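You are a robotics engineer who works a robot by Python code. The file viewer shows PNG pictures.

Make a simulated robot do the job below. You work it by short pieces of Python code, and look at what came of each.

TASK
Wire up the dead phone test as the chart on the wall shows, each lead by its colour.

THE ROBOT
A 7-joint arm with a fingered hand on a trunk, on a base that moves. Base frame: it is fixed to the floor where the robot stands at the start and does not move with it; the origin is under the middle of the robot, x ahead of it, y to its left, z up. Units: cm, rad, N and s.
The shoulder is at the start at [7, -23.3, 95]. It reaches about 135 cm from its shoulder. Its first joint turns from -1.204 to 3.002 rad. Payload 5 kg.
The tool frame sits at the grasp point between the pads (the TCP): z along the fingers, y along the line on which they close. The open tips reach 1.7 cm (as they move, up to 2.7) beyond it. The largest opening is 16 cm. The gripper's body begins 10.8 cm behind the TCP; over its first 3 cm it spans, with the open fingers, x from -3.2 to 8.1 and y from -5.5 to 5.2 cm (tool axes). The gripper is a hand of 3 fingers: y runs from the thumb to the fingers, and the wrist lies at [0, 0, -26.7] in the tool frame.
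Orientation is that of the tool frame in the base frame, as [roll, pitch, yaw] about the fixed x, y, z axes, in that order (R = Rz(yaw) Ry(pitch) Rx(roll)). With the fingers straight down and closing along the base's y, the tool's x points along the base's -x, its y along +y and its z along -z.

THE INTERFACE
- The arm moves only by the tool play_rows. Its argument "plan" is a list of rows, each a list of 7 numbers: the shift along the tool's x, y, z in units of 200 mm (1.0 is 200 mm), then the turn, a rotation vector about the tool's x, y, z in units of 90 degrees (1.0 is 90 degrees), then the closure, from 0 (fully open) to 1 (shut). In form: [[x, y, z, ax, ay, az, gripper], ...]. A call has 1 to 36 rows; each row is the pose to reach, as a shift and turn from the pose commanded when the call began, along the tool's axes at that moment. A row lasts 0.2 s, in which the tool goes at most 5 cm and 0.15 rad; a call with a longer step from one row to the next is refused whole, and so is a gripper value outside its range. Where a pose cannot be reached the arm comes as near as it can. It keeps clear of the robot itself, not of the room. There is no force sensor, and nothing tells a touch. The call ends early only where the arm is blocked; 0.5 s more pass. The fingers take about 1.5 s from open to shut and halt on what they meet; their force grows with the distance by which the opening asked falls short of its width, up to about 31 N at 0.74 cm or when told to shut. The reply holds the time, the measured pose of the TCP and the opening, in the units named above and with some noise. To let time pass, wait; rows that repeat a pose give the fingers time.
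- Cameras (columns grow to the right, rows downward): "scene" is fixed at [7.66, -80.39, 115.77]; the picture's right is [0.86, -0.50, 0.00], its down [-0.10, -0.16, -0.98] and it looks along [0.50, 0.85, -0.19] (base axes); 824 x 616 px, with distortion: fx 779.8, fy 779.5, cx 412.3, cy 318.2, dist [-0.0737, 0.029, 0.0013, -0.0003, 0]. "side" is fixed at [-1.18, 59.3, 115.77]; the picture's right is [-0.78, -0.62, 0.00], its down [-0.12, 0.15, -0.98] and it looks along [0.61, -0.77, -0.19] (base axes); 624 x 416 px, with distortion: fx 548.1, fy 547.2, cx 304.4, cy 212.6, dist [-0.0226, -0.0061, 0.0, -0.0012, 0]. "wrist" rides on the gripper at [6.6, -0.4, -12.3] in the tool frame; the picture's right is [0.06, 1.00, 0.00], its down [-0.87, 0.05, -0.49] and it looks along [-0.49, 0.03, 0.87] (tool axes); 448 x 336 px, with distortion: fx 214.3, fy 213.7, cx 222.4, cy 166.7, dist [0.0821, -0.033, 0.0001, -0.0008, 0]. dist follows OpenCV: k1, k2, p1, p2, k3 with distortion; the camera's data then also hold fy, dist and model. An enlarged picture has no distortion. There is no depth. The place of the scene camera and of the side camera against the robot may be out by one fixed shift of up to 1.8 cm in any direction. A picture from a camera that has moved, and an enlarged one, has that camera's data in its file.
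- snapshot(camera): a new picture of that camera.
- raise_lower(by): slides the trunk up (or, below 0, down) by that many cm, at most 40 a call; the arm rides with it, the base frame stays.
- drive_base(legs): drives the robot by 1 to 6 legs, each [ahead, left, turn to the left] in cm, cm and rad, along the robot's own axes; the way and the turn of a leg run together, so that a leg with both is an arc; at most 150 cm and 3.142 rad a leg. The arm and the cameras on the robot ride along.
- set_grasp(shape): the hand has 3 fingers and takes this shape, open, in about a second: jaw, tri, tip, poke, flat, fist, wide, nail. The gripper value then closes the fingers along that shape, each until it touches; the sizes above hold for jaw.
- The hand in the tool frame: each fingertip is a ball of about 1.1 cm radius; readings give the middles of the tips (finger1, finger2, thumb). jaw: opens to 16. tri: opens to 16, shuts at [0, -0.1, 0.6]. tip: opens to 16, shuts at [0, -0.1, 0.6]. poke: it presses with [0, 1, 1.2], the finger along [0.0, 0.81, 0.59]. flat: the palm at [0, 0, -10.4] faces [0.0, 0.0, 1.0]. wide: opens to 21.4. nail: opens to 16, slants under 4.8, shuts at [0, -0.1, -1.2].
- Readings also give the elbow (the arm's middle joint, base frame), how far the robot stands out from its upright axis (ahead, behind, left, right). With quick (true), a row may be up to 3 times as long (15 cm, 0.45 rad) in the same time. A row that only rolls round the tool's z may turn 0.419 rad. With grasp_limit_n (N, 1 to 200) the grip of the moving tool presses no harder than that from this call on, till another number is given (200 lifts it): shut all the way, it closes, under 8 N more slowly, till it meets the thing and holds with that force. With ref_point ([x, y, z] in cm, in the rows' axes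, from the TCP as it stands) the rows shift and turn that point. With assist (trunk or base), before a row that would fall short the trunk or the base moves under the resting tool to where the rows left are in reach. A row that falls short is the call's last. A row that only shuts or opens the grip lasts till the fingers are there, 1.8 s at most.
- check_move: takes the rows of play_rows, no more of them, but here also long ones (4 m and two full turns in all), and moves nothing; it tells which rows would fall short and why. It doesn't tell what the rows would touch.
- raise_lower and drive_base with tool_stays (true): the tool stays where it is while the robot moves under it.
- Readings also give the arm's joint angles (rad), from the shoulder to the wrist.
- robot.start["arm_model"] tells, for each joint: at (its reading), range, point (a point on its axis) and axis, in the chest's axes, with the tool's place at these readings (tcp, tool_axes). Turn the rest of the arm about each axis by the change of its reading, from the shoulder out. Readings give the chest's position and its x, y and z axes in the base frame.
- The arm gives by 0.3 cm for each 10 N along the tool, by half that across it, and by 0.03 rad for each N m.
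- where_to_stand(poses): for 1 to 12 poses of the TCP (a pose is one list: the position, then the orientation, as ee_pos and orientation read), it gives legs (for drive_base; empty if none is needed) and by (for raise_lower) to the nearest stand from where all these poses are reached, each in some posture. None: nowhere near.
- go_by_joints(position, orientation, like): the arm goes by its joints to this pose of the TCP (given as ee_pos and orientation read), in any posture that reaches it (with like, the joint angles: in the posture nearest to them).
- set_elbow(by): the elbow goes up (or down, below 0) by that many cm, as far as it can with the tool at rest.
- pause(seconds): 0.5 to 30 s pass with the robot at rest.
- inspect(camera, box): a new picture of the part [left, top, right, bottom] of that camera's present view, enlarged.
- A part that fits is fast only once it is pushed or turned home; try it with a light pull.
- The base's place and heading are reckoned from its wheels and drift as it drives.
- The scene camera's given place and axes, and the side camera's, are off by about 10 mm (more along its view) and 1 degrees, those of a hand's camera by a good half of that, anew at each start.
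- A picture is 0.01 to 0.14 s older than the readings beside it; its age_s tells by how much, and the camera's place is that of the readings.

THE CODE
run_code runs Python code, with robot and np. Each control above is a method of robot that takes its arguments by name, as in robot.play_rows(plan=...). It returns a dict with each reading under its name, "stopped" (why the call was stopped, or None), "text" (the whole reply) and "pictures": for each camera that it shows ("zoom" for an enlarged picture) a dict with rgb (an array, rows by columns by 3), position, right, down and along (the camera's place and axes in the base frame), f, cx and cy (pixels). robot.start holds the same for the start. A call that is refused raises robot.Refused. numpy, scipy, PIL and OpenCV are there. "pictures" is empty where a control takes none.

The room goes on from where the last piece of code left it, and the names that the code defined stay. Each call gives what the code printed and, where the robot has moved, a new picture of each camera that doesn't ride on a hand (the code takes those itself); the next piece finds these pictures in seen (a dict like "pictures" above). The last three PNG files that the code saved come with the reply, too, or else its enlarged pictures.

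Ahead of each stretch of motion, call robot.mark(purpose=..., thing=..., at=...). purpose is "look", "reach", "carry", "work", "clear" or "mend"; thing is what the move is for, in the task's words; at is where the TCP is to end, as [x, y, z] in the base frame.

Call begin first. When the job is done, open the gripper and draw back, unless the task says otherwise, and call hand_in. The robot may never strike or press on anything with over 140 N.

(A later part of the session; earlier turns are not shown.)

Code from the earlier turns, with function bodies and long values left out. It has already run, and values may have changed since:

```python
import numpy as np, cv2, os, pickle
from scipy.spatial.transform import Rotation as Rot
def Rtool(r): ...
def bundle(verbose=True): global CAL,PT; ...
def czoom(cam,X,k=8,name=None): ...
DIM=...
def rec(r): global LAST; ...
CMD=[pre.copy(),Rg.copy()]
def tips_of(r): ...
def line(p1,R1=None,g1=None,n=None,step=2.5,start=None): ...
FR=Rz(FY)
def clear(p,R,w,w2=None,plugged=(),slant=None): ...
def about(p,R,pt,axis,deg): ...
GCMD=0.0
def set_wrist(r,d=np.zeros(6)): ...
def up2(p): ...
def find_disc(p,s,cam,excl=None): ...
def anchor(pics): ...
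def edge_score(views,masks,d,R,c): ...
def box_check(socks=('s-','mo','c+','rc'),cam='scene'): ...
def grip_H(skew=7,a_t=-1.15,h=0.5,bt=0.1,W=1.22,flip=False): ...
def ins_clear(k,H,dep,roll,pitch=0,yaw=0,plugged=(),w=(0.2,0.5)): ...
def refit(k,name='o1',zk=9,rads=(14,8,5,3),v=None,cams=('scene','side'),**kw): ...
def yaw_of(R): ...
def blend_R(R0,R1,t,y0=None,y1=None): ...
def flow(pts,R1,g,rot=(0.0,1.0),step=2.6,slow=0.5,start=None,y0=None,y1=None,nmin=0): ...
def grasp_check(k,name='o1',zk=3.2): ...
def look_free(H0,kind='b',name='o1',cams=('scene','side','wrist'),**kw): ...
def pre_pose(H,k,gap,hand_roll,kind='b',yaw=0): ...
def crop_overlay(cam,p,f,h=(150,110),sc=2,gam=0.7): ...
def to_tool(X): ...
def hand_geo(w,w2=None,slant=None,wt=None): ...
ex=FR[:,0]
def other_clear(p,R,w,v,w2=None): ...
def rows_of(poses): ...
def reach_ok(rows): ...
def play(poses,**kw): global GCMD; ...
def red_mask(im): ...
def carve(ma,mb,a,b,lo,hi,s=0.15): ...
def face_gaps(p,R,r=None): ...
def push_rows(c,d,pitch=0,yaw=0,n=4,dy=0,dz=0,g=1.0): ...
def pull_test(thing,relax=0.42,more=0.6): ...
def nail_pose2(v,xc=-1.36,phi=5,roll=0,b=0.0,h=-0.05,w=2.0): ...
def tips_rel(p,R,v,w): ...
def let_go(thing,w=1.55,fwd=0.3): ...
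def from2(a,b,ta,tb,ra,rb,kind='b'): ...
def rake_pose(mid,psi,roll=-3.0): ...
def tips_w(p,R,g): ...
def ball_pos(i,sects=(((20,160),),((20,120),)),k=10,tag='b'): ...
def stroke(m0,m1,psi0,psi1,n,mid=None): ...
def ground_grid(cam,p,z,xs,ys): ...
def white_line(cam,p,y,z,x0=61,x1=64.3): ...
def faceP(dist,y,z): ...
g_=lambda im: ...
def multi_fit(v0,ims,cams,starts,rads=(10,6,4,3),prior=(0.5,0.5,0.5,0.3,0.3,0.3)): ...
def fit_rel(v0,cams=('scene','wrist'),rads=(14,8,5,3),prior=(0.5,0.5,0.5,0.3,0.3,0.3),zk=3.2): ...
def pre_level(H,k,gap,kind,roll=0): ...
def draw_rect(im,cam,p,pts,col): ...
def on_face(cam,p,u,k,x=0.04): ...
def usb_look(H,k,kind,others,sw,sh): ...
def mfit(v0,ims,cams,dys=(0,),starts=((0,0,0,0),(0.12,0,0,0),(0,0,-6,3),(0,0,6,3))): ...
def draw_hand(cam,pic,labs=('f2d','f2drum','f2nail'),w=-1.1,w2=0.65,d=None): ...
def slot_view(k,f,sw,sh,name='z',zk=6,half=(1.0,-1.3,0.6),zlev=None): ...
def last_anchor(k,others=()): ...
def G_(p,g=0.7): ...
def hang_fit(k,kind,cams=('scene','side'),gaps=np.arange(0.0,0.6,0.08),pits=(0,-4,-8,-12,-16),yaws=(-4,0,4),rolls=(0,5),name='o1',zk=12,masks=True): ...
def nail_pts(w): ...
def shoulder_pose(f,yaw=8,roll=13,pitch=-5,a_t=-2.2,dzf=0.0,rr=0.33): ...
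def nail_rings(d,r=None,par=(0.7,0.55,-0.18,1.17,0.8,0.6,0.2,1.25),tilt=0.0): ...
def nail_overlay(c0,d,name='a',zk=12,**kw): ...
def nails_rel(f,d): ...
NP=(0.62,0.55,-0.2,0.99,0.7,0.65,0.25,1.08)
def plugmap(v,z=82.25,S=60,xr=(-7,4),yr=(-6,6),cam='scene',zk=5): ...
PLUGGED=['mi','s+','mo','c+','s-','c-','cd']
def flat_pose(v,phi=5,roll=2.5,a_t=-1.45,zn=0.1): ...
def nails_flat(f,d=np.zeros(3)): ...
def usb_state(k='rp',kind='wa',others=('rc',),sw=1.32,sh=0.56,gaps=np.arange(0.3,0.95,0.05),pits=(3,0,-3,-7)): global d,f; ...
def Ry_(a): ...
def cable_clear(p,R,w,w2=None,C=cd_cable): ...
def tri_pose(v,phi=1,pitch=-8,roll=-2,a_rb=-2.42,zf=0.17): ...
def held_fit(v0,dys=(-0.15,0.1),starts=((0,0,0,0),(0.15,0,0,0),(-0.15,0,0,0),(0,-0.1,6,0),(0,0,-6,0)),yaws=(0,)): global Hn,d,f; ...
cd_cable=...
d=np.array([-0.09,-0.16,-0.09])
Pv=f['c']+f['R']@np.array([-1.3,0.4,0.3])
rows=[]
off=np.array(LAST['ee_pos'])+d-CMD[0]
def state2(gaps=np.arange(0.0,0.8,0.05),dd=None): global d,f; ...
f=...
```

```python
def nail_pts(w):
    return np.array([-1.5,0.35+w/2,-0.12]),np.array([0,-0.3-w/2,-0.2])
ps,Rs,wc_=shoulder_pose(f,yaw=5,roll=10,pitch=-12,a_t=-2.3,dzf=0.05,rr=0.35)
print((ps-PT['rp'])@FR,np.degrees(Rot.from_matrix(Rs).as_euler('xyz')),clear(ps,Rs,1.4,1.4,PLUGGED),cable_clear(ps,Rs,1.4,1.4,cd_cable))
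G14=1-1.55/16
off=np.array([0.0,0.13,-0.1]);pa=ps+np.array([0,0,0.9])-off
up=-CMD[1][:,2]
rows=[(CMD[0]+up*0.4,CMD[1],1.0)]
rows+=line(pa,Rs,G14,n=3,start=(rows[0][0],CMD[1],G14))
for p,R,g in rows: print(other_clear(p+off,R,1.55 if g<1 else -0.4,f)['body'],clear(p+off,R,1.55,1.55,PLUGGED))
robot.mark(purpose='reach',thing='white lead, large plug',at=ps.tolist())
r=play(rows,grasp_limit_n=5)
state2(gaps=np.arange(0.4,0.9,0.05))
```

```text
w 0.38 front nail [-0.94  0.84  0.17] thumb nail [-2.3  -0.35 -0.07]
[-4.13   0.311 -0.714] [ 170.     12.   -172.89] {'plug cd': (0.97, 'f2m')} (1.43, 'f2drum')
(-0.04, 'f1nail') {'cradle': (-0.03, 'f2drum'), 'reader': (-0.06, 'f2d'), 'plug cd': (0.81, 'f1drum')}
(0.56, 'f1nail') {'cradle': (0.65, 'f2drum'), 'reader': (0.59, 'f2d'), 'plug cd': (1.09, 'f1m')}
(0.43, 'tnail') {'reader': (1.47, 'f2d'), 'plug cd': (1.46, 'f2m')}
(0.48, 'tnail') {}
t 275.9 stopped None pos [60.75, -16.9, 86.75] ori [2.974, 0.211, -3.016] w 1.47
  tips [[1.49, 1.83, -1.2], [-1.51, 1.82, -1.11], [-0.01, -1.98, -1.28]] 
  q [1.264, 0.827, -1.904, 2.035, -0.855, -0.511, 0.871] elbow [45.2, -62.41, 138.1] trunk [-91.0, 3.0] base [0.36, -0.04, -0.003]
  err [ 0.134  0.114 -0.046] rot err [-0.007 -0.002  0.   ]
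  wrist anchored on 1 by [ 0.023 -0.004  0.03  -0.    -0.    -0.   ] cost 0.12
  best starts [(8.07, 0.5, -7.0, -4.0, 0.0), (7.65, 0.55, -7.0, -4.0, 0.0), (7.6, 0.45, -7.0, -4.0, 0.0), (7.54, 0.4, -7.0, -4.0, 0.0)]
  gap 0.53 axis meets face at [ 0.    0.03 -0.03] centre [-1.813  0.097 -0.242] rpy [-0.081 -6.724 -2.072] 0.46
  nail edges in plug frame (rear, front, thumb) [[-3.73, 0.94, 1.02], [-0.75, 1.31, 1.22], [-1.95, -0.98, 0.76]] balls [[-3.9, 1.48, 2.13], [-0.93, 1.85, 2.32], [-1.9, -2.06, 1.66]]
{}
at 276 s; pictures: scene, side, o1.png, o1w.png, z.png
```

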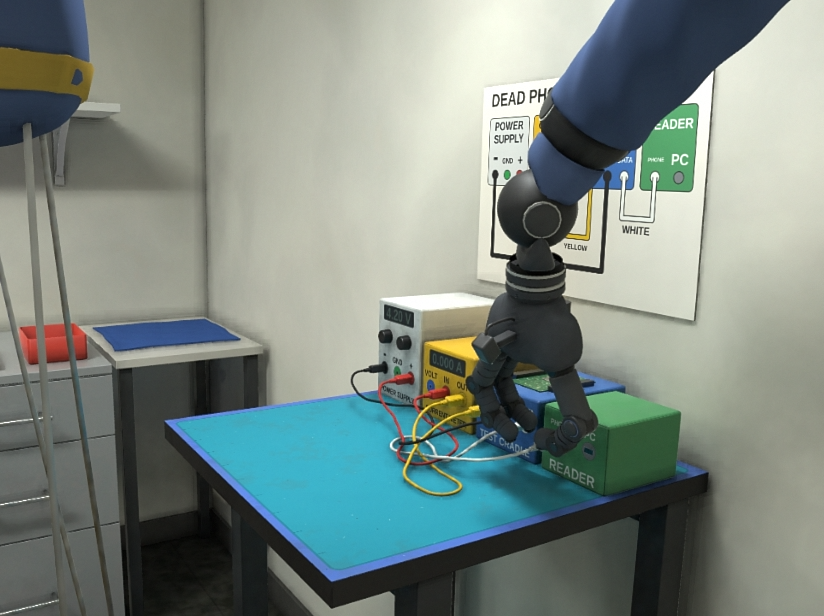

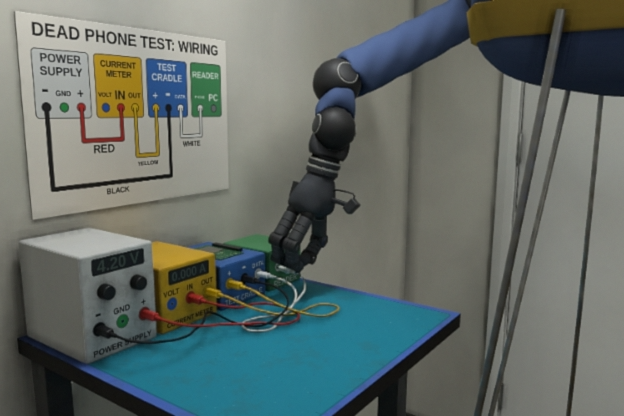

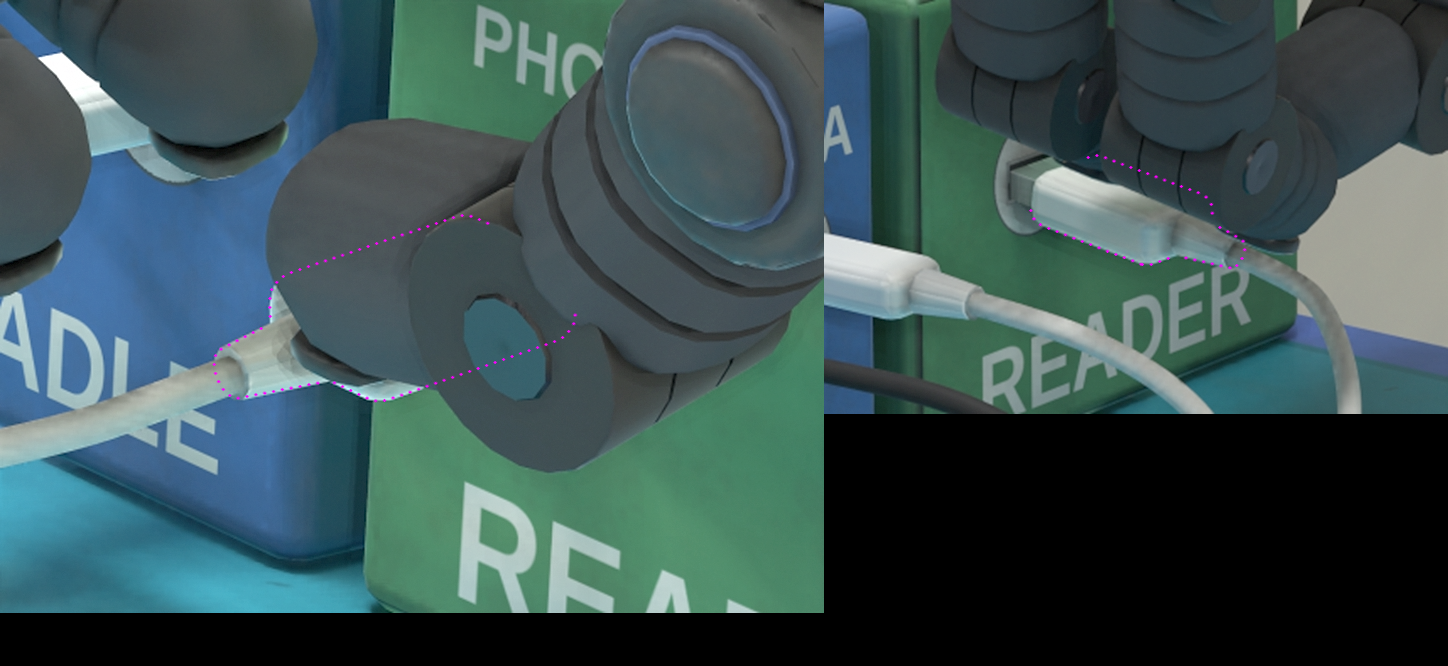

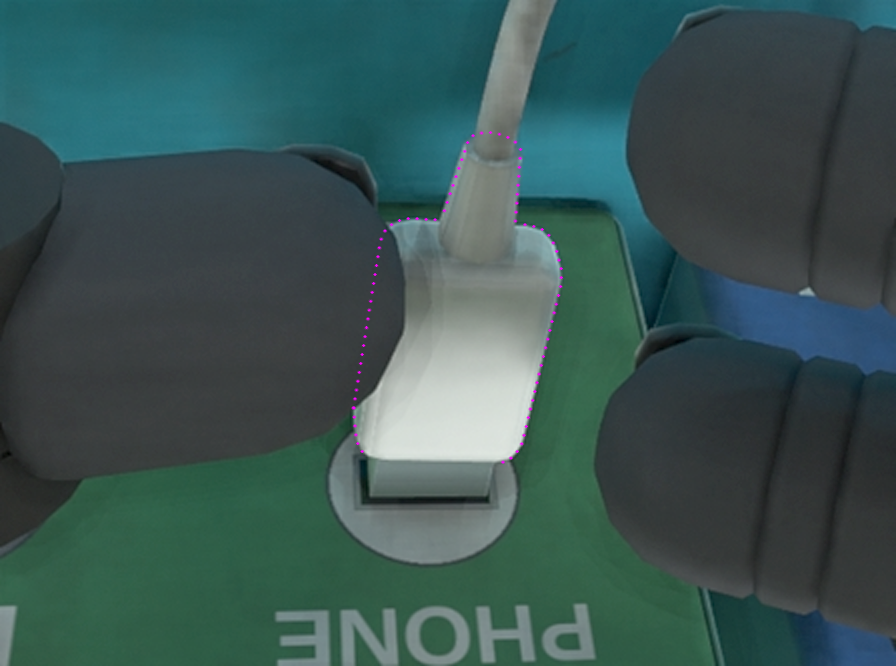

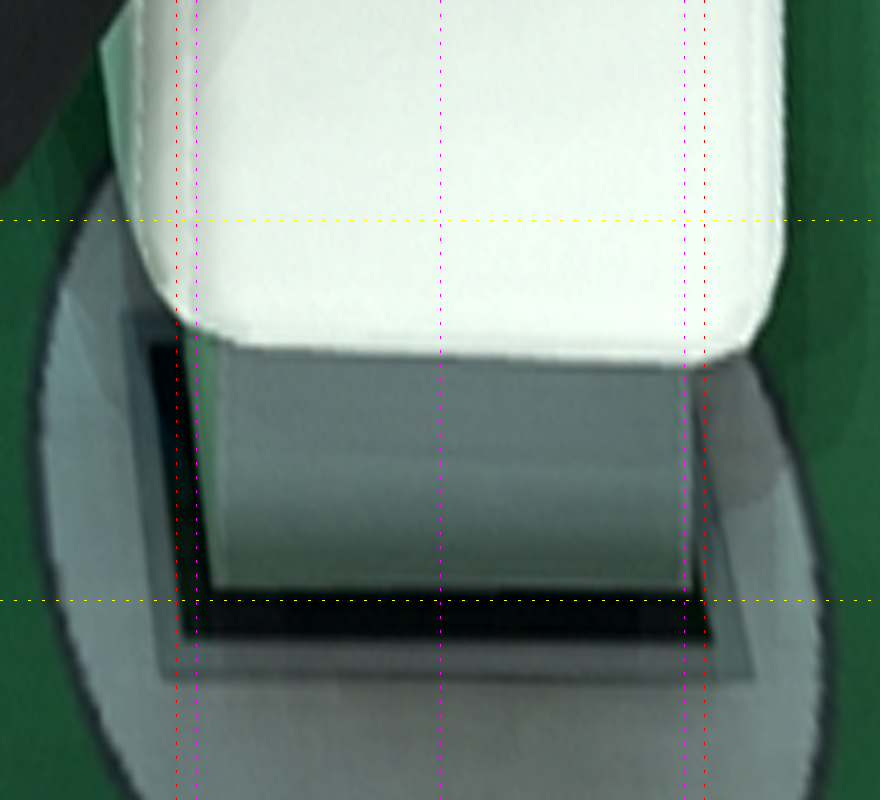

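```python
p=CMD[0]+f['R']@np.array([-0.27,0.0,-0.92]);print((p-CMD[0])@FR)
robot.mark(purpose='reach',thing='white lead, large plug',at=p.tolist())
rows=[(CMD[0]+(p-CMD[0])*np.array([a_,a_,b_]),CMD[1],GCMD) for a_,b_ in((0.6,0.25),(1,0.7),(1,1))]
r=play(rows,grasp_limit_n=5)
f0=dict(f);state2(gaps=np.arange(0.45,0.65,0.04));print('against the earlier fit');nails_rel(f0,d)
nail_overlay(PT['rp']-ex*3.2-np.array([0,0,0.4]),d,zk=12,par=NP)
```

```text
[-0.16   0.005 -0.945]
t 276.8 stopped None pos [60.48, -16.71, 85.85] ori [2.973, 0.211, -3.016] w 1.48
  tips [[1.49, 1.83, -1.2], [-1.51, 1.82, -1.11], [-0.01, -1.98, -1.28]] 
  q [1.248, 0.826, -1.906, 2.025, -0.841, -0.517, 0.859] elbow [45.26, -62.34, 138.04] trunk [-91.0, 3.0] base [0.36, -0.04, -0.003]
  err [ 0.024  0.305 -0.   ] rot err [-0.006 -0.002  0.   ]
  wrist anchored on 2 by [ 0.004 -0.19   0.018 -0.001 -0.     0.   ] cost 3.37
  best starts [(7.72, 0.61, -1.0, 0.0, 0.0), (7.58, 0.49, -1.0, 0.0, 0.0), (7.49, 0.45, -7.0, -4.0, 0.0), (7.46, 0.45, -1.0, 0.0, 0.0)]
  gap 0.65 axis meets face at [ 0.    0.06 -0.05] centre [-1.95   0.038 -0.063] rpy [ 0.249 -0.367  0.53 ] 0.49
  nail edges in plug frame (rear, front, thumb) [[-3.93, 1.19, -0.49], [-0.98, 1.43, 0.04], [-2.22, -0.81, -0.55]] balls [[-4.2, 1.74, 0.59], [-1.25, 1.98, 1.12], [-2.32, -1.89, 0.35]]
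{'plug cd': (1.03, 'f2drum')}
against the earlier fit
  nail edges in plug frame (rear, front, thumb) [[-4.12, 0.94, 0.15], [-1.15, 1.32, 0.35], [-2.34, -0.97, -0.11]] balls [[-4.29, 1.48, 1.26], [-1.32, 1.86, 1.45], [-2.29, -2.06, 0.79]]
at 277 s; pictures: scene, side, z.png, a.png, aw.png
```

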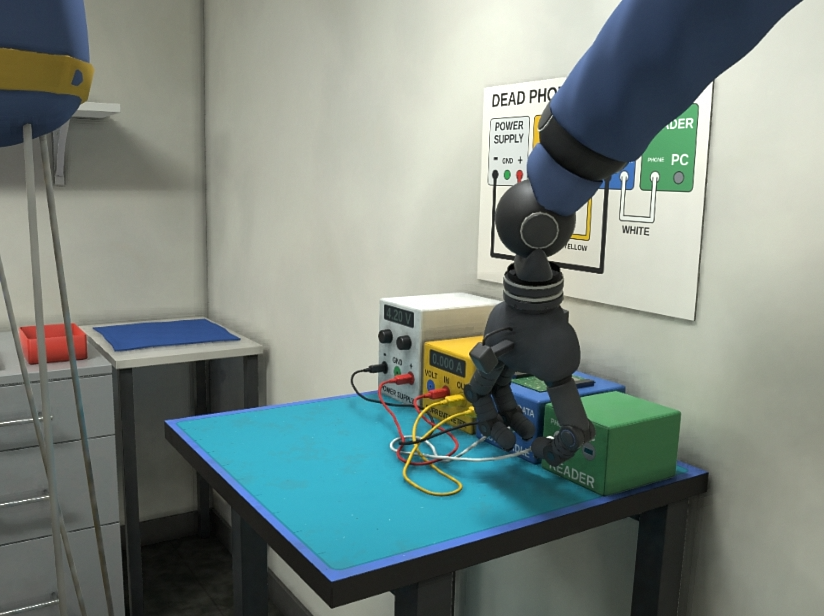

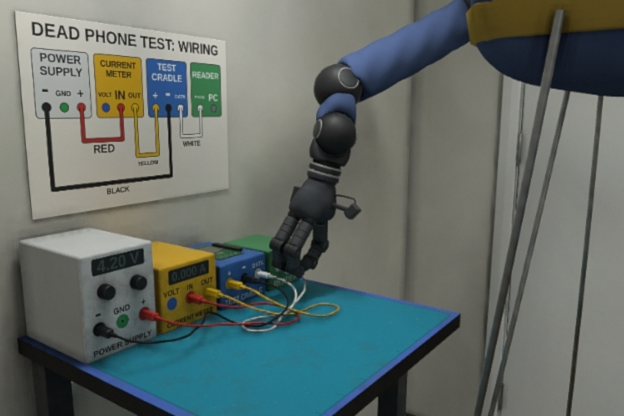

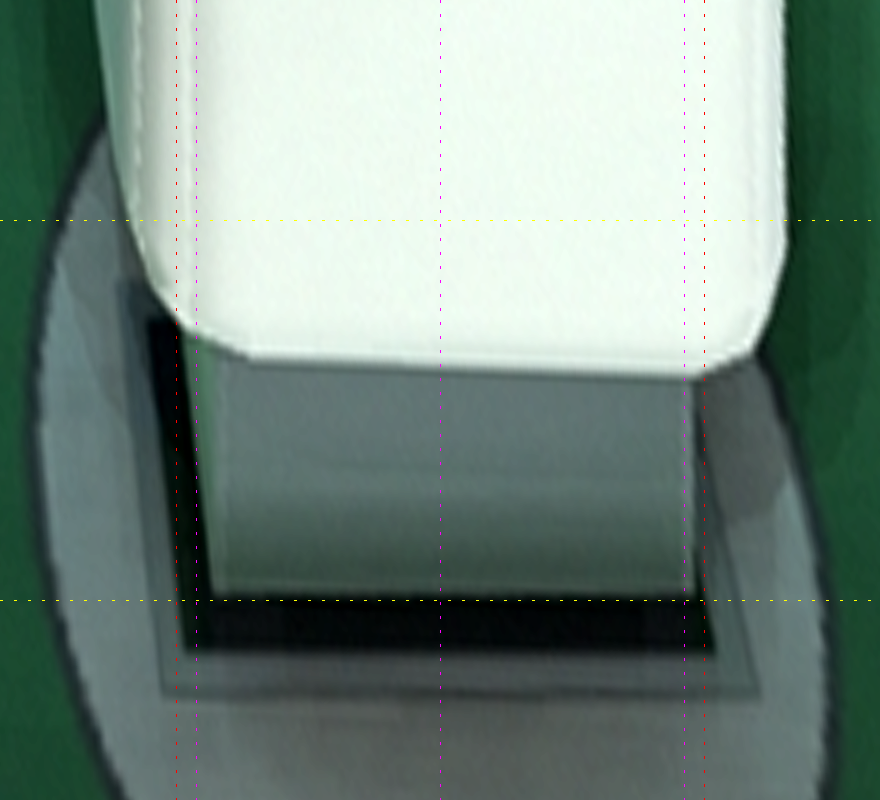

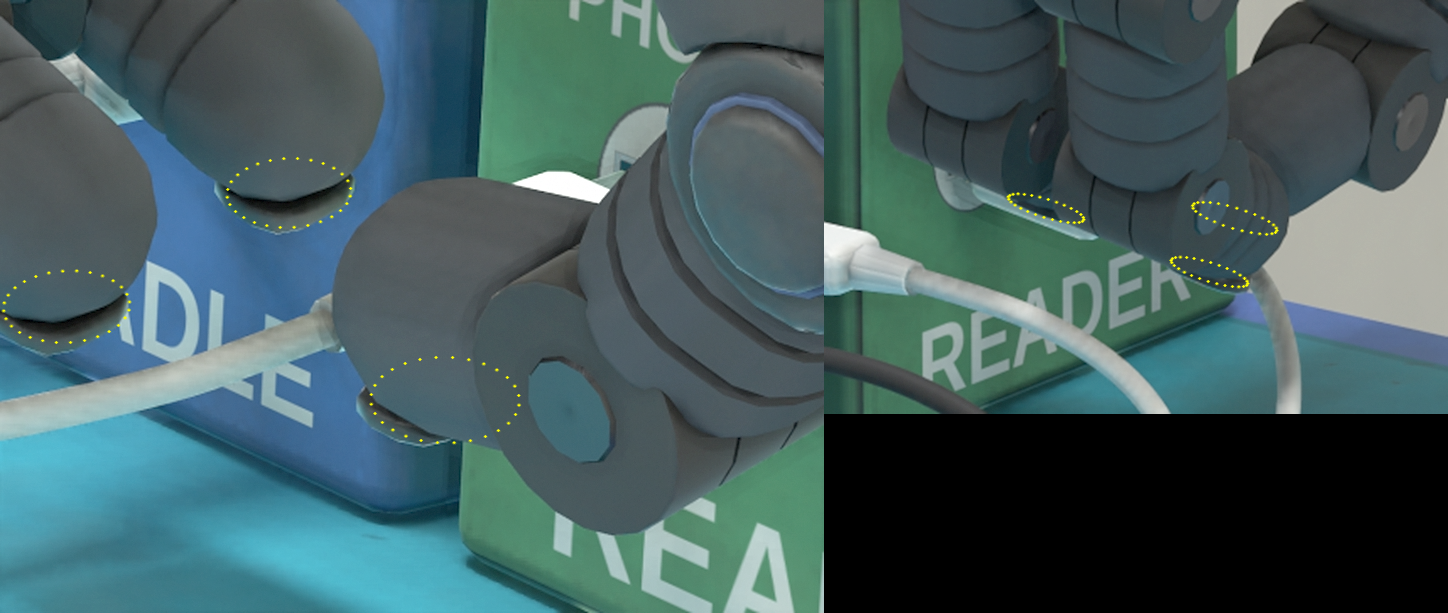

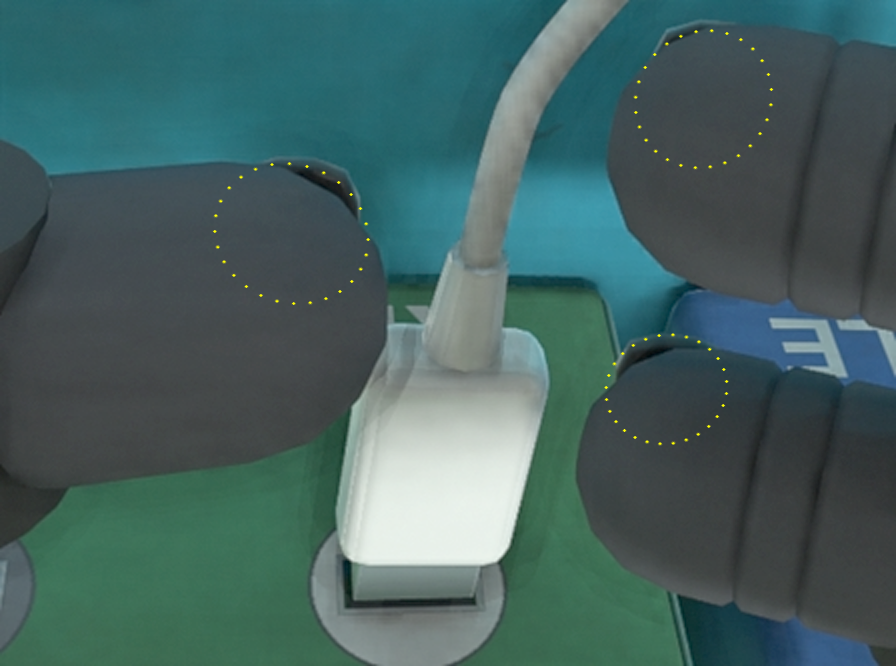

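```python
f=f0
p0,R0=CMD[0].copy(),CMD[1].copy()
rows=[(p0,R0,1.0)]+[(p0+FR@np.array([x,0.0,-0.02*x]),R0,1.0) for x in (0.15,0.35,0.5)]
robot.mark(purpose='work',thing='white lead, large plug into reader PHONE',at=rows[-1][0].tolist())
r=play(rows,grasp_limit_n=5)
state2(gaps=np.arange(0.3,0.65,0.04));print('against the earlier fit');nails_rel(f0,d)
```

```text
t 278.5 stopped None pos [60.88, -16.61, 85.85] ori [2.974, 0.211, -3.016] w 0.03
  tips [[1.55, 0.91, -1.33], [-1.49, 0.98, -1.18], [0.0, -1.08, -1.42]] 
  q [1.25, 0.822, -1.901, 2.016, -0.843, -0.511, 0.855] elbow [45.76, -61.84, 137.92] trunk [-91.0, 3.0] base [0.36, -0.04, -0.003]
  err [-0.076  0.387  0.01 ] rot err [-0.007 -0.002  0.   ]
  wrist anchored on 1 by [ 0.066 -0.252  0.019  0.    -0.    -0.001] cost 5.44
  best starts [(8.93, 0.58, -7.0, 3.0, 0.0), (8.34, 0.62, -4.0, 3.0, 0.0), (8.33, 0.5, -7.0, 3.0, 0.0), (8.3, 0.54, -7.0, 3.0, 0.0)]
  gap 0.52 axis meets face at [ 0.   -0.06 -0.08] centre [-1.815 -0.12  -0.253] rpy [-1.213 -5.521  1.813] 0.26
  nail edges in plug frame (rear, front, thumb) [[-3.58, 0.51, -0.01], [-0.56, 0.78, 0.2], [-2.02, 0.27, 0.11]] balls [[-3.74, 1.07, 1.08], [-0.72, 1.34, 1.3], [-2.06, -0.81, 1.01]]
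{'plug cd': (1.25, 'f2m')}
against the earlier fit
  nail edges in plug frame (rear, front, thumb) [[-3.6, 0.05, 0.05], [-0.6, 0.52, 0.21], [-2.03, -0.09, 0.14]] balls [[-3.78, 0.6, 1.16], [-0.77, 1.06, 1.31], [-1.98, -1.17, 1.03]]
at 279 s; pictures: scene, side, o1.png, o1w.png, z.png
```

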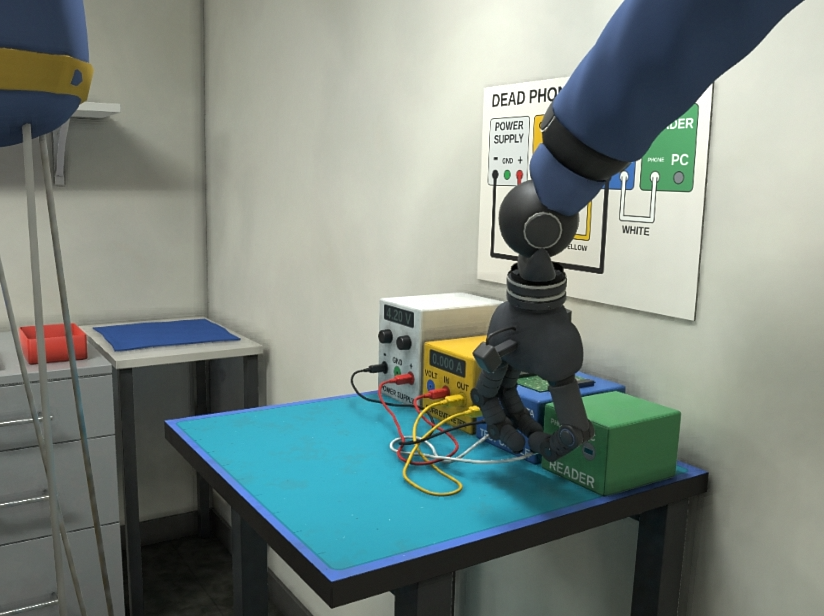

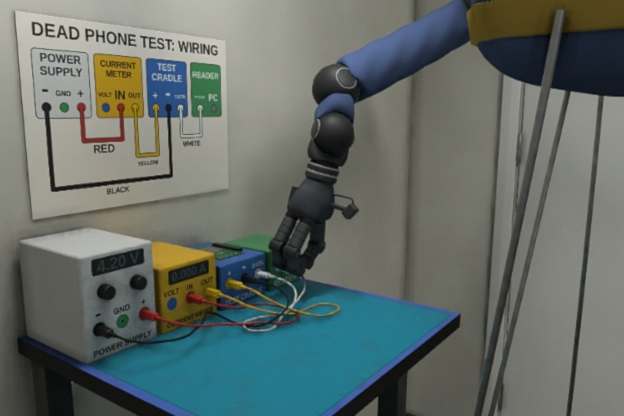

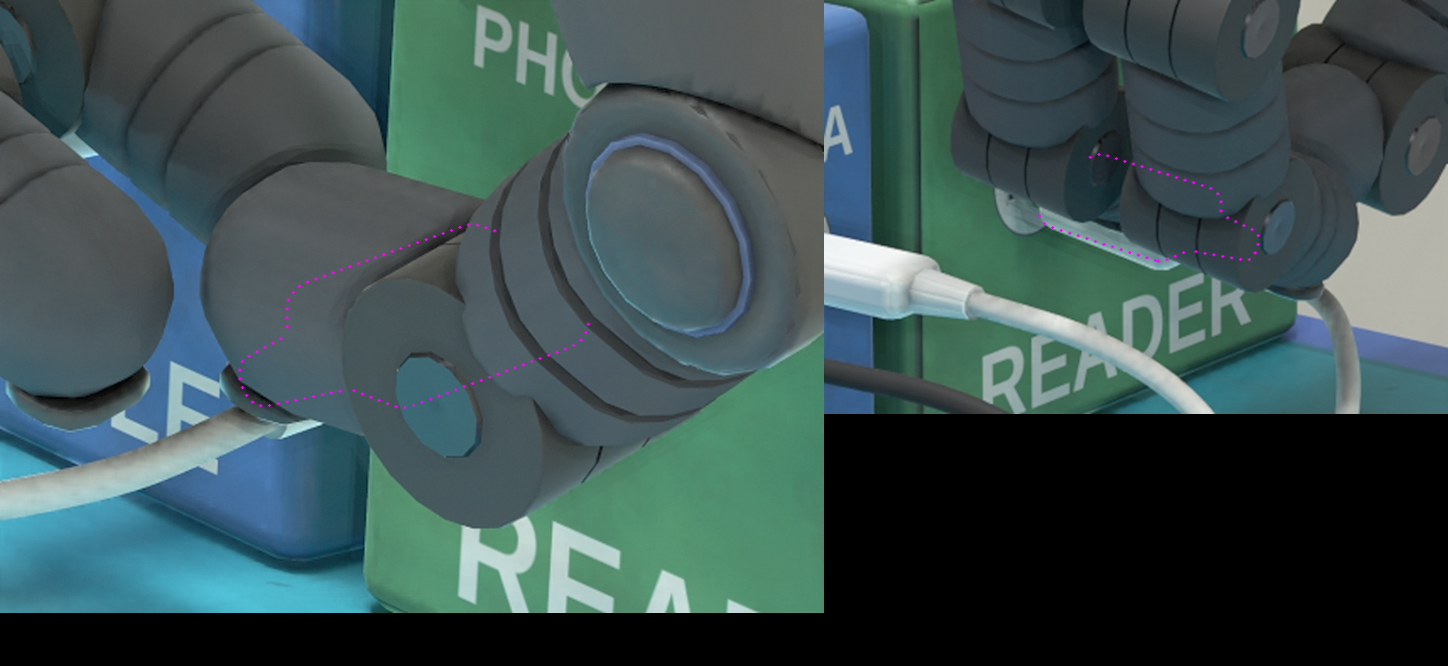

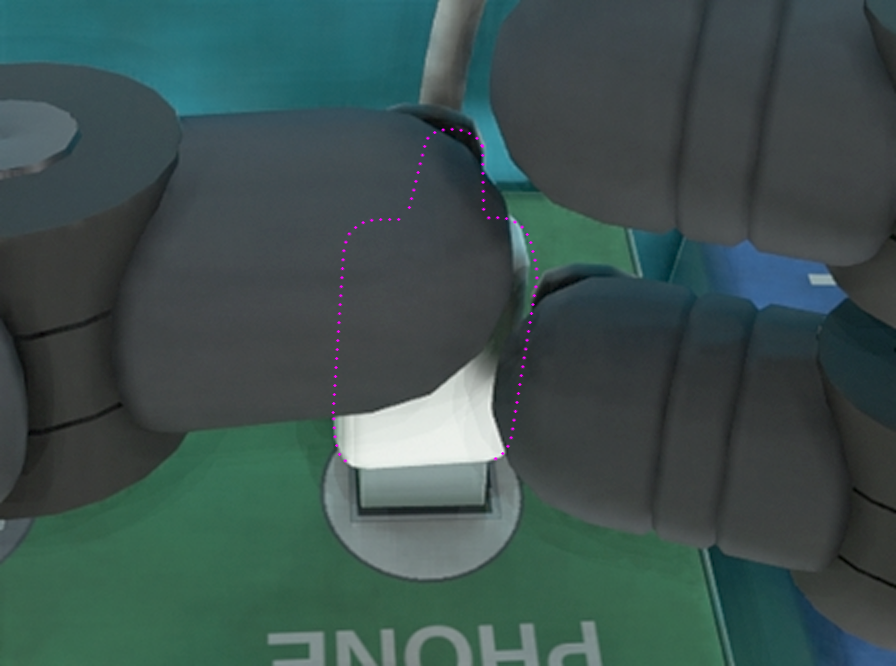

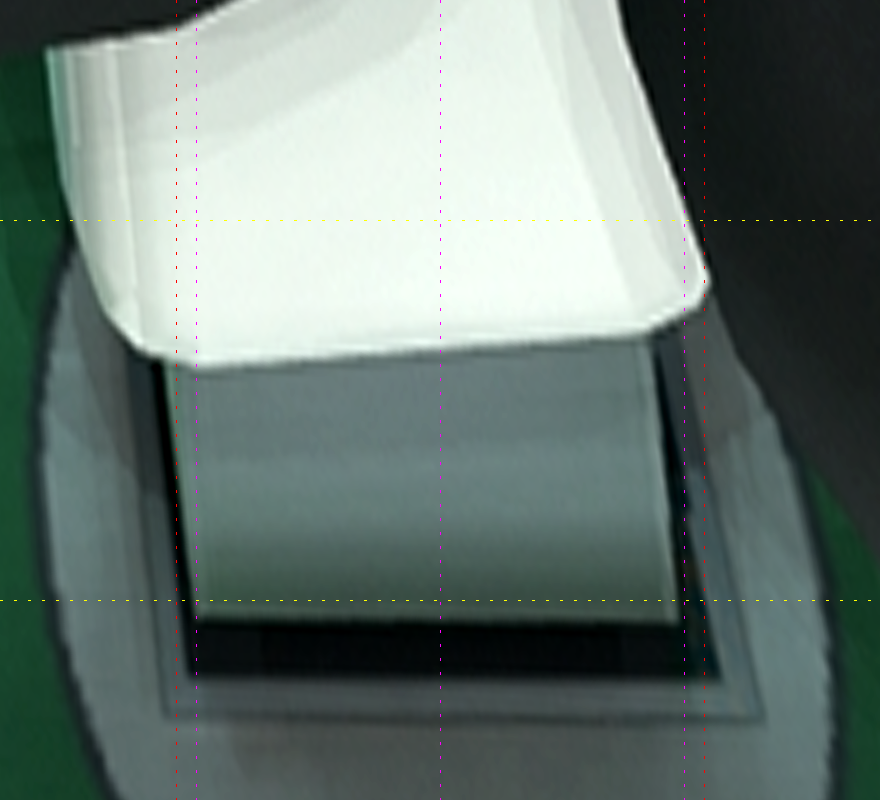

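```python
p0,R0=CMD[0].copy(),CMD[1].copy()
rows=[(p0+FR@np.array([-0.05,-0.03,0.14]),R0,G14),(p0+FR@np.array([-0.45,-0.2,0.14]),R0,G14)]
robot.mark(purpose='mend',thing='white lead, large plug',at=rows[-1][0].tolist())
r=play(rows,grasp_limit_n=30)
set_wrist(LAST);d=anchor([(up2(czoom('wrist',PT['rp']-ex*0.5,3.0)),['rp']),(up2(czoom('wrist',PT['rc'],3.2)),['rc'])])[:3]
f=hang_fit('rp','wa',cams=('scene','side','wrist'),gaps=np.arange(0.5,0.75,0.04),pits=(-7,-9,-11,-13),yaws=(0,2,4,6),rolls=(0,))
nails_rel(f,d);im=slot_view('rp',f,1.32,0.56,half=(1.1,-1.5,0.5))
```

```text
t 279.4 stopped None pos [60.6, -16.96, 85.95] ori [2.973, 0.211, -3.016] w 1.46
  tips [[1.49, 1.72, -1.17], [-1.43, 1.75, -1.14], [0.01, -2.07, -1.37]] 
  q [1.248, 0.831, -1.901, 2.025, -0.841, -0.515, 0.853] elbow [45.0, -62.48, 138.02] trunk [-91.0, 3.0] base [0.36, -0.04, -0.003]
  err [ 0.087  0.253 -0.03 ] rot err [-0.006 -0.002  0.   ]
  wrist anchored on 2 by [-0.002 -0.158  0.018 -0.001 -0.     0.   ] cost 2.27
  best starts [(12.28, 0.58, -9.0, 2.0, 0.0), (11.97, 0.54, -9.0, 2.0, 0.0), (11.85, 0.62, -9.0, 2.0, 0.0), (11.2, 0.66, -9.0, 2.0, 0.0)]
  gap 0.60 axis meets face at [ 0.   -0.02  0.04] centre [-1.879 -0.079 -0.266] rpy [-7.002 -9.117  1.92 ] 0.52
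  nail edges in plug frame (rear, front, thumb) [[-3.84, 1.07, 0.36], [-0.93, 1.27, 0.49], [-2.24, -0.97, 0.17]] balls [[-3.93, 1.63, 1.46], [-1.02, 1.83, 1.59], [-2.22, -2.05, 1.07]]
at 279 s; pictures: scene, side, o1.png, o1w.png, z.png
```

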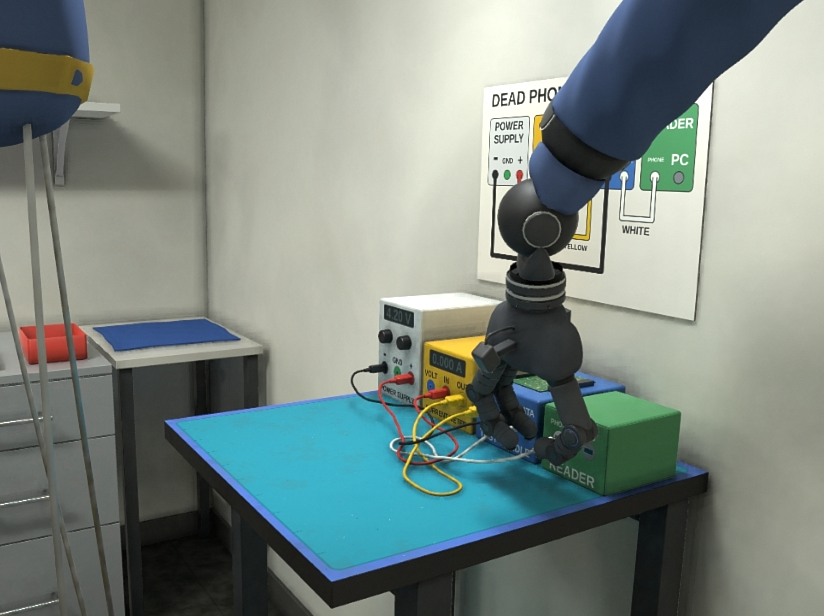

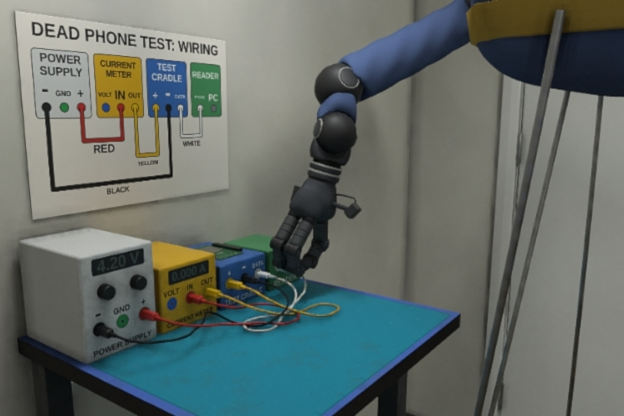

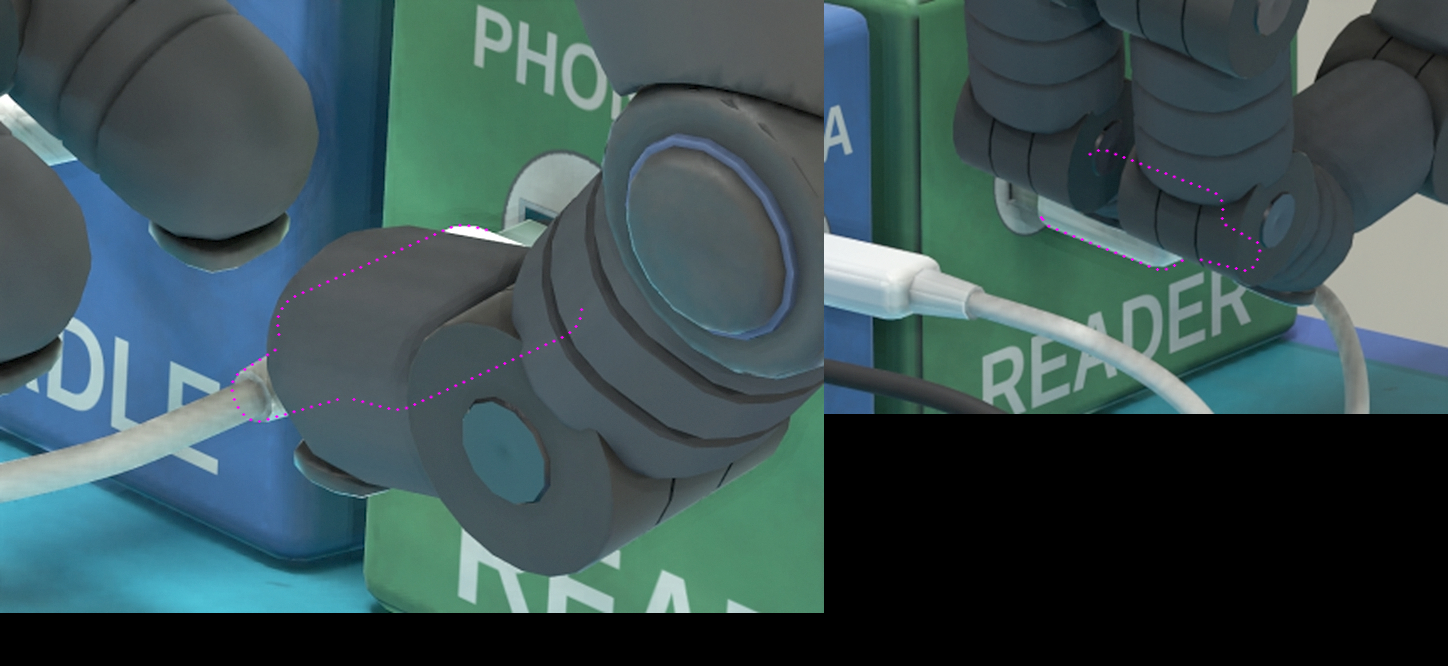

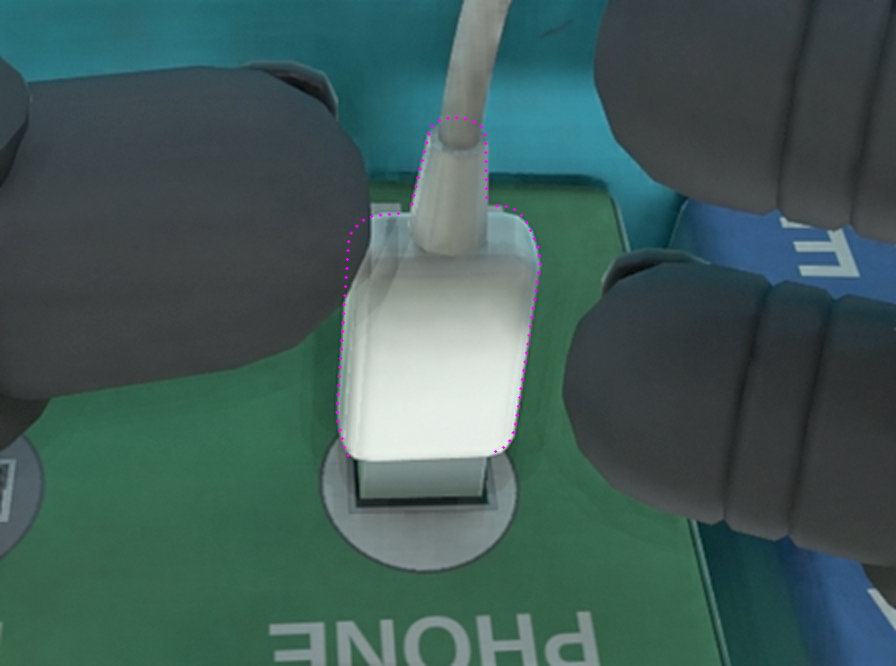

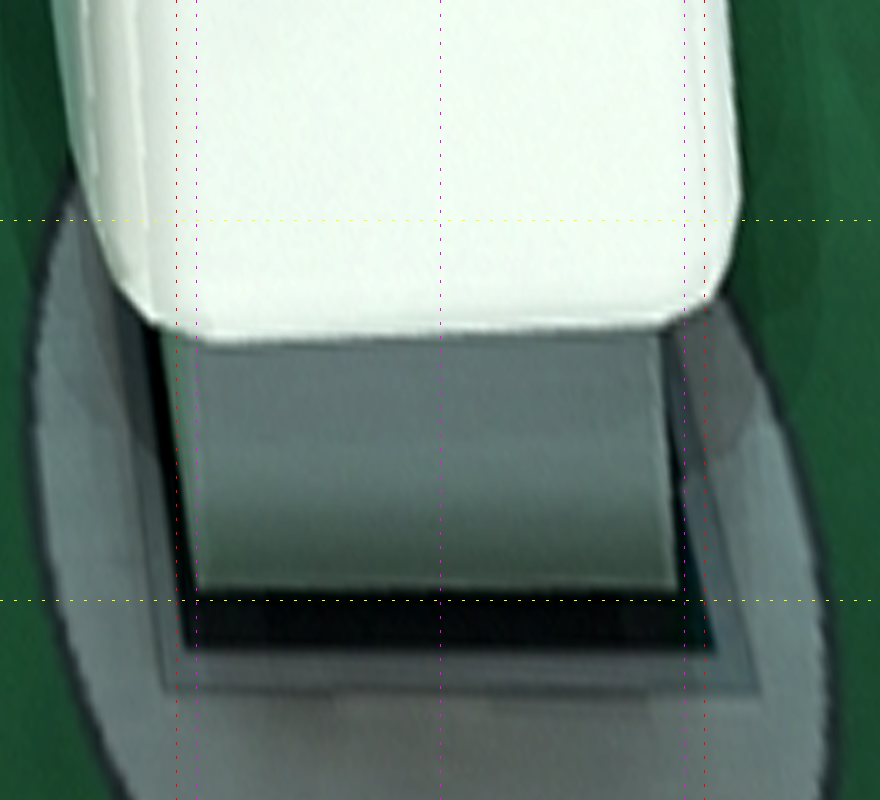

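```python
print(DIM['wa'],DIM['wc'],NP)
print(LAST['text'])
f_old=dict(f);d_old=d.copy()
state2()
```

```text
{'L': 2.6, 'W': 1.68, 'H': 0.9, 'pl': 0.95, 'pw': 1.22, 'ph': 0.44, 'rl': 1.02, 'r': 0.28, 'r0': 0.36} {'L': 2.6, 'W': 1.32, 'H': 0.82, 'pl': 0.65, 'pw': 0.85, 'ph': 0.26, 'rl': 1.0, 'r': 0.28, 'r0': 0.34} (0.62, 0.55, -0.2, 0.99, 0.7, 0.65, 0.25, 1.08)
clock: 279.4
ee_pos: [60.6, -16.96, 85.95]
orientation: [2.973, 0.211, -3.016]
gripper_width: 1.46
shape: nail
fingertips: [[1.49, 1.72, -1.17], [-1.43, 1.75, -1.14], [0.01, -2.07, -1.37]]
joint angles: [1.248, 0.831, -1.901, 2.025, -0.841, -0.515, 0.853]
elbow: [45.0, -62.48, 138.02]
joints allow a turn about the tool's z of: [2.269, -4.014]
trunk travel left (down, up): [-91.0, 3.0]
robot x, y, heading: [0.36, -0.04, -0.003]
stands out: [65.6, 28.0, 28.0, 72.0]
chest position: [0.67, -0.71, 151.92]
chest axes: [[1.0, 0.0001, -0.0039], [0.0, 1.0, 0.0044], [0.0039, -0.0044, 1.0]]
  wrist anchored on 2 by [-0.004 -0.159  0.02  -0.001 -0.     0.   ] cost 2.27
  best starts [(10.2, 0.7, -4.0, 3.0, 0.0), (10.17, 0.75, -4.0, 3.0, 0.0), (9.9, 0.65, -7.0, 3.0, 0.0), (9.9, 0.6, -7.0, 3.0, 0.0)]
  gap 0.69 axis meets face at [ 0.   -0.02  0.05] centre [-1.976 -0.104 -0.183] rpy [ 0.371 -6.649  2.34 ] 0.39
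  nail edges in plug frame (rear, front, thumb) [[-3.76, 1.12, 0.1], [-0.85, 1.29, 0.35], [-2.16, -0.93, -0.02]] balls [[-3.89, 1.68, 1.2], [-0.98, 1.86, 1.45], [-2.2, -2.01, 0.88]]
{'plug cd': (1.2, 'f2drum')}
at 279 s; pictures: o1.png, o1w.png, z.png
```

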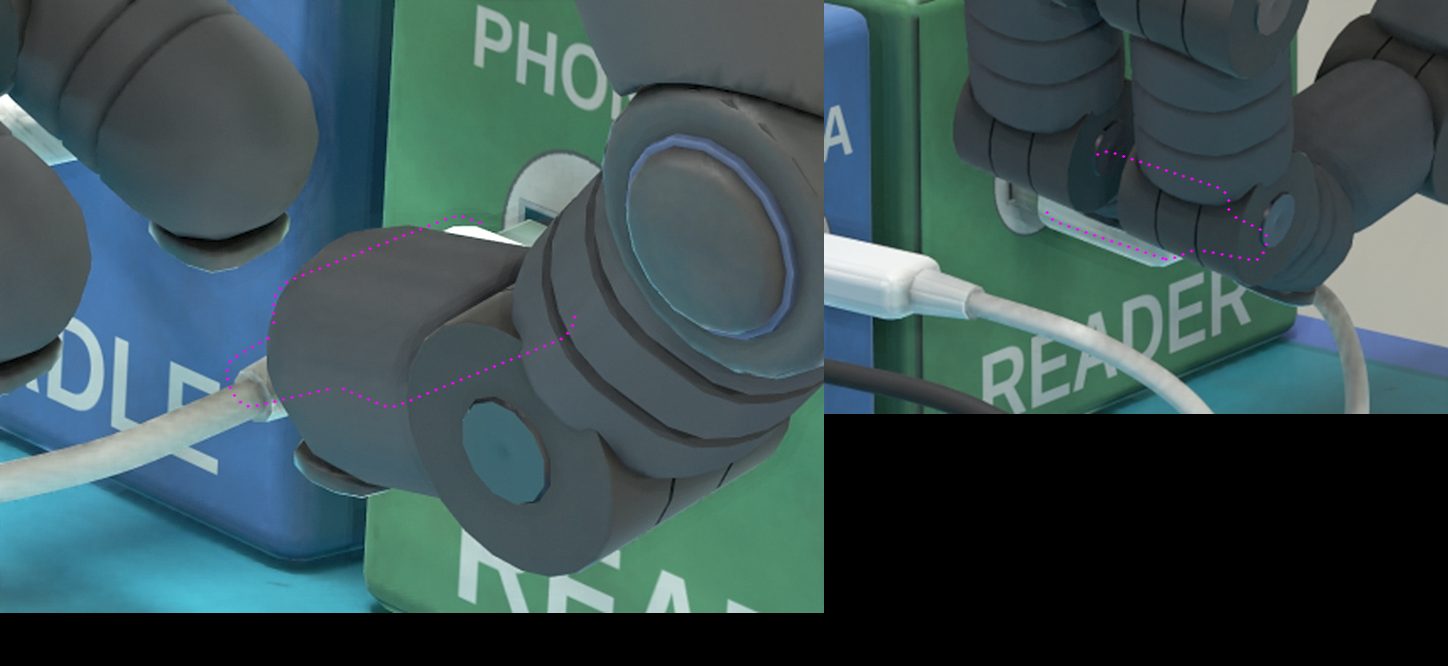

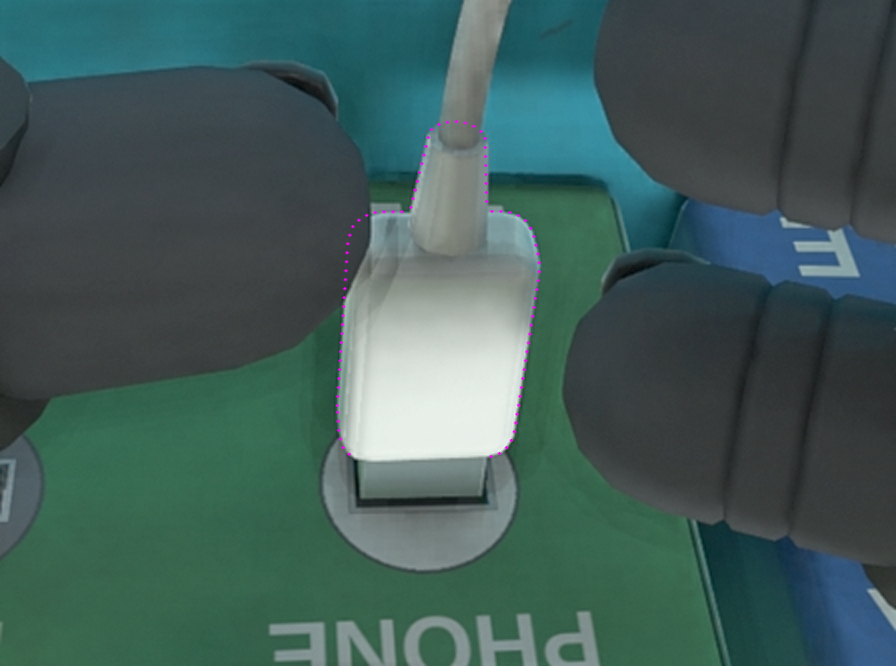

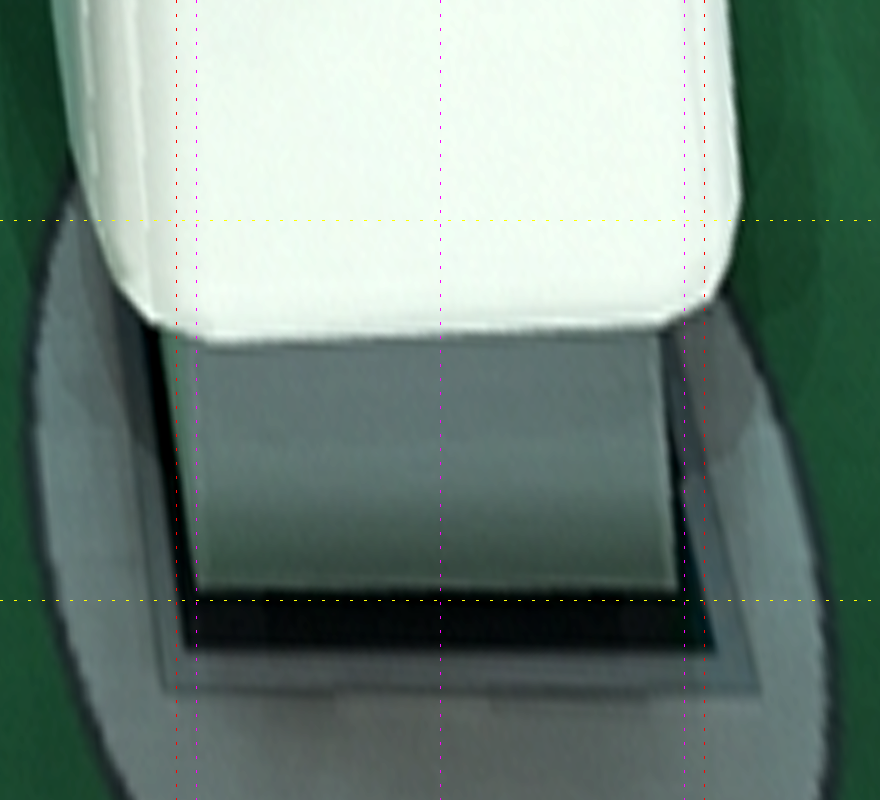

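```python
f=f_old
e=Rot.from_matrix(FR.T@f['R']).as_euler('xyz');Rp=FR@Rot.from_euler('xyz',[0,e[1],e[2]]).as_matrix();print(np.degrees(e),f['gap'],(f['c']-PT['rp'])@FR)
nails_rel(f,d)
ptrue=np.array(LAST['ee_pos'])+d;Rt=Rtool(LAST);ft=np.array(LAST['fingertips']);w1,w2=2*(ft[0,1]-1.1),2*(ft[1,1]-1.1)
tb=(tips_of(LAST)+d)[2]
print('thumb ball in face frame',(tb-PT['rp'])@FR, 'true-CMD',ptrue-CMD[0])
tgt=f['c']+Rp@np.array([-2.5,-1.42,0.65])
print('shift',(tgt-tb)@FR)
for nm,T in (('behind',tgt),('touch',tgt+Rp[:,0]*0.27),('level',PT['rp']+FR@np.array([-0.58-1.3-2.23,-1.42,0.65])),('home',PT['rp']+FR@np.array([-1.3-2.23,-1.42,0.65]))):
    p=ptrue+T-tb
    print(nm,((T-PT['rp'])@FR).round(2),clear(p,Rt,w1,w2,PLUGGED),cable_clear(p,Rt,w1,w2))
```

```text
[-7.002 -9.117  1.92 ] 0.6036851381852661 [-1.879 -0.079 -0.266]
  nail edges in plug frame (rear, front, thumb) [[-3.84, 1.07, 0.36], [-0.93, 1.27, 0.49], [-2.24, -0.97, 0.17]] balls [[-3.93, 1.63, 1.47], [-1.02, 1.82, 1.59], [-2.23, -2.05, 1.07]]
thumb ball in face frame [-4.176 -2.204  0.44 ] true-CMD [ 0.083  0.094 -0.01 ]
shift [-0.225  0.62  -0.46 ]
behind [-4.4  -1.58 -0.02] {'plug cd': (0.54, 'f2drum')} (0.99, 'f2m')
touch [-4.13 -1.58  0.02] {'plug cd': (0.57, 'f2drum')} (1.02, 'f2m')
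level [-4.11 -1.42  0.65] {'plug cd': (1.05, 'f2d')} (1.5, 'f2m')
home [-3.53 -1.42  0.65] {'reader': (1.48, 'f2d'), 'plug cd': (0.88, 'f2m')} (1.44, 'f2drum')
at 279 s; pictures: none, as the robot has not moved
```

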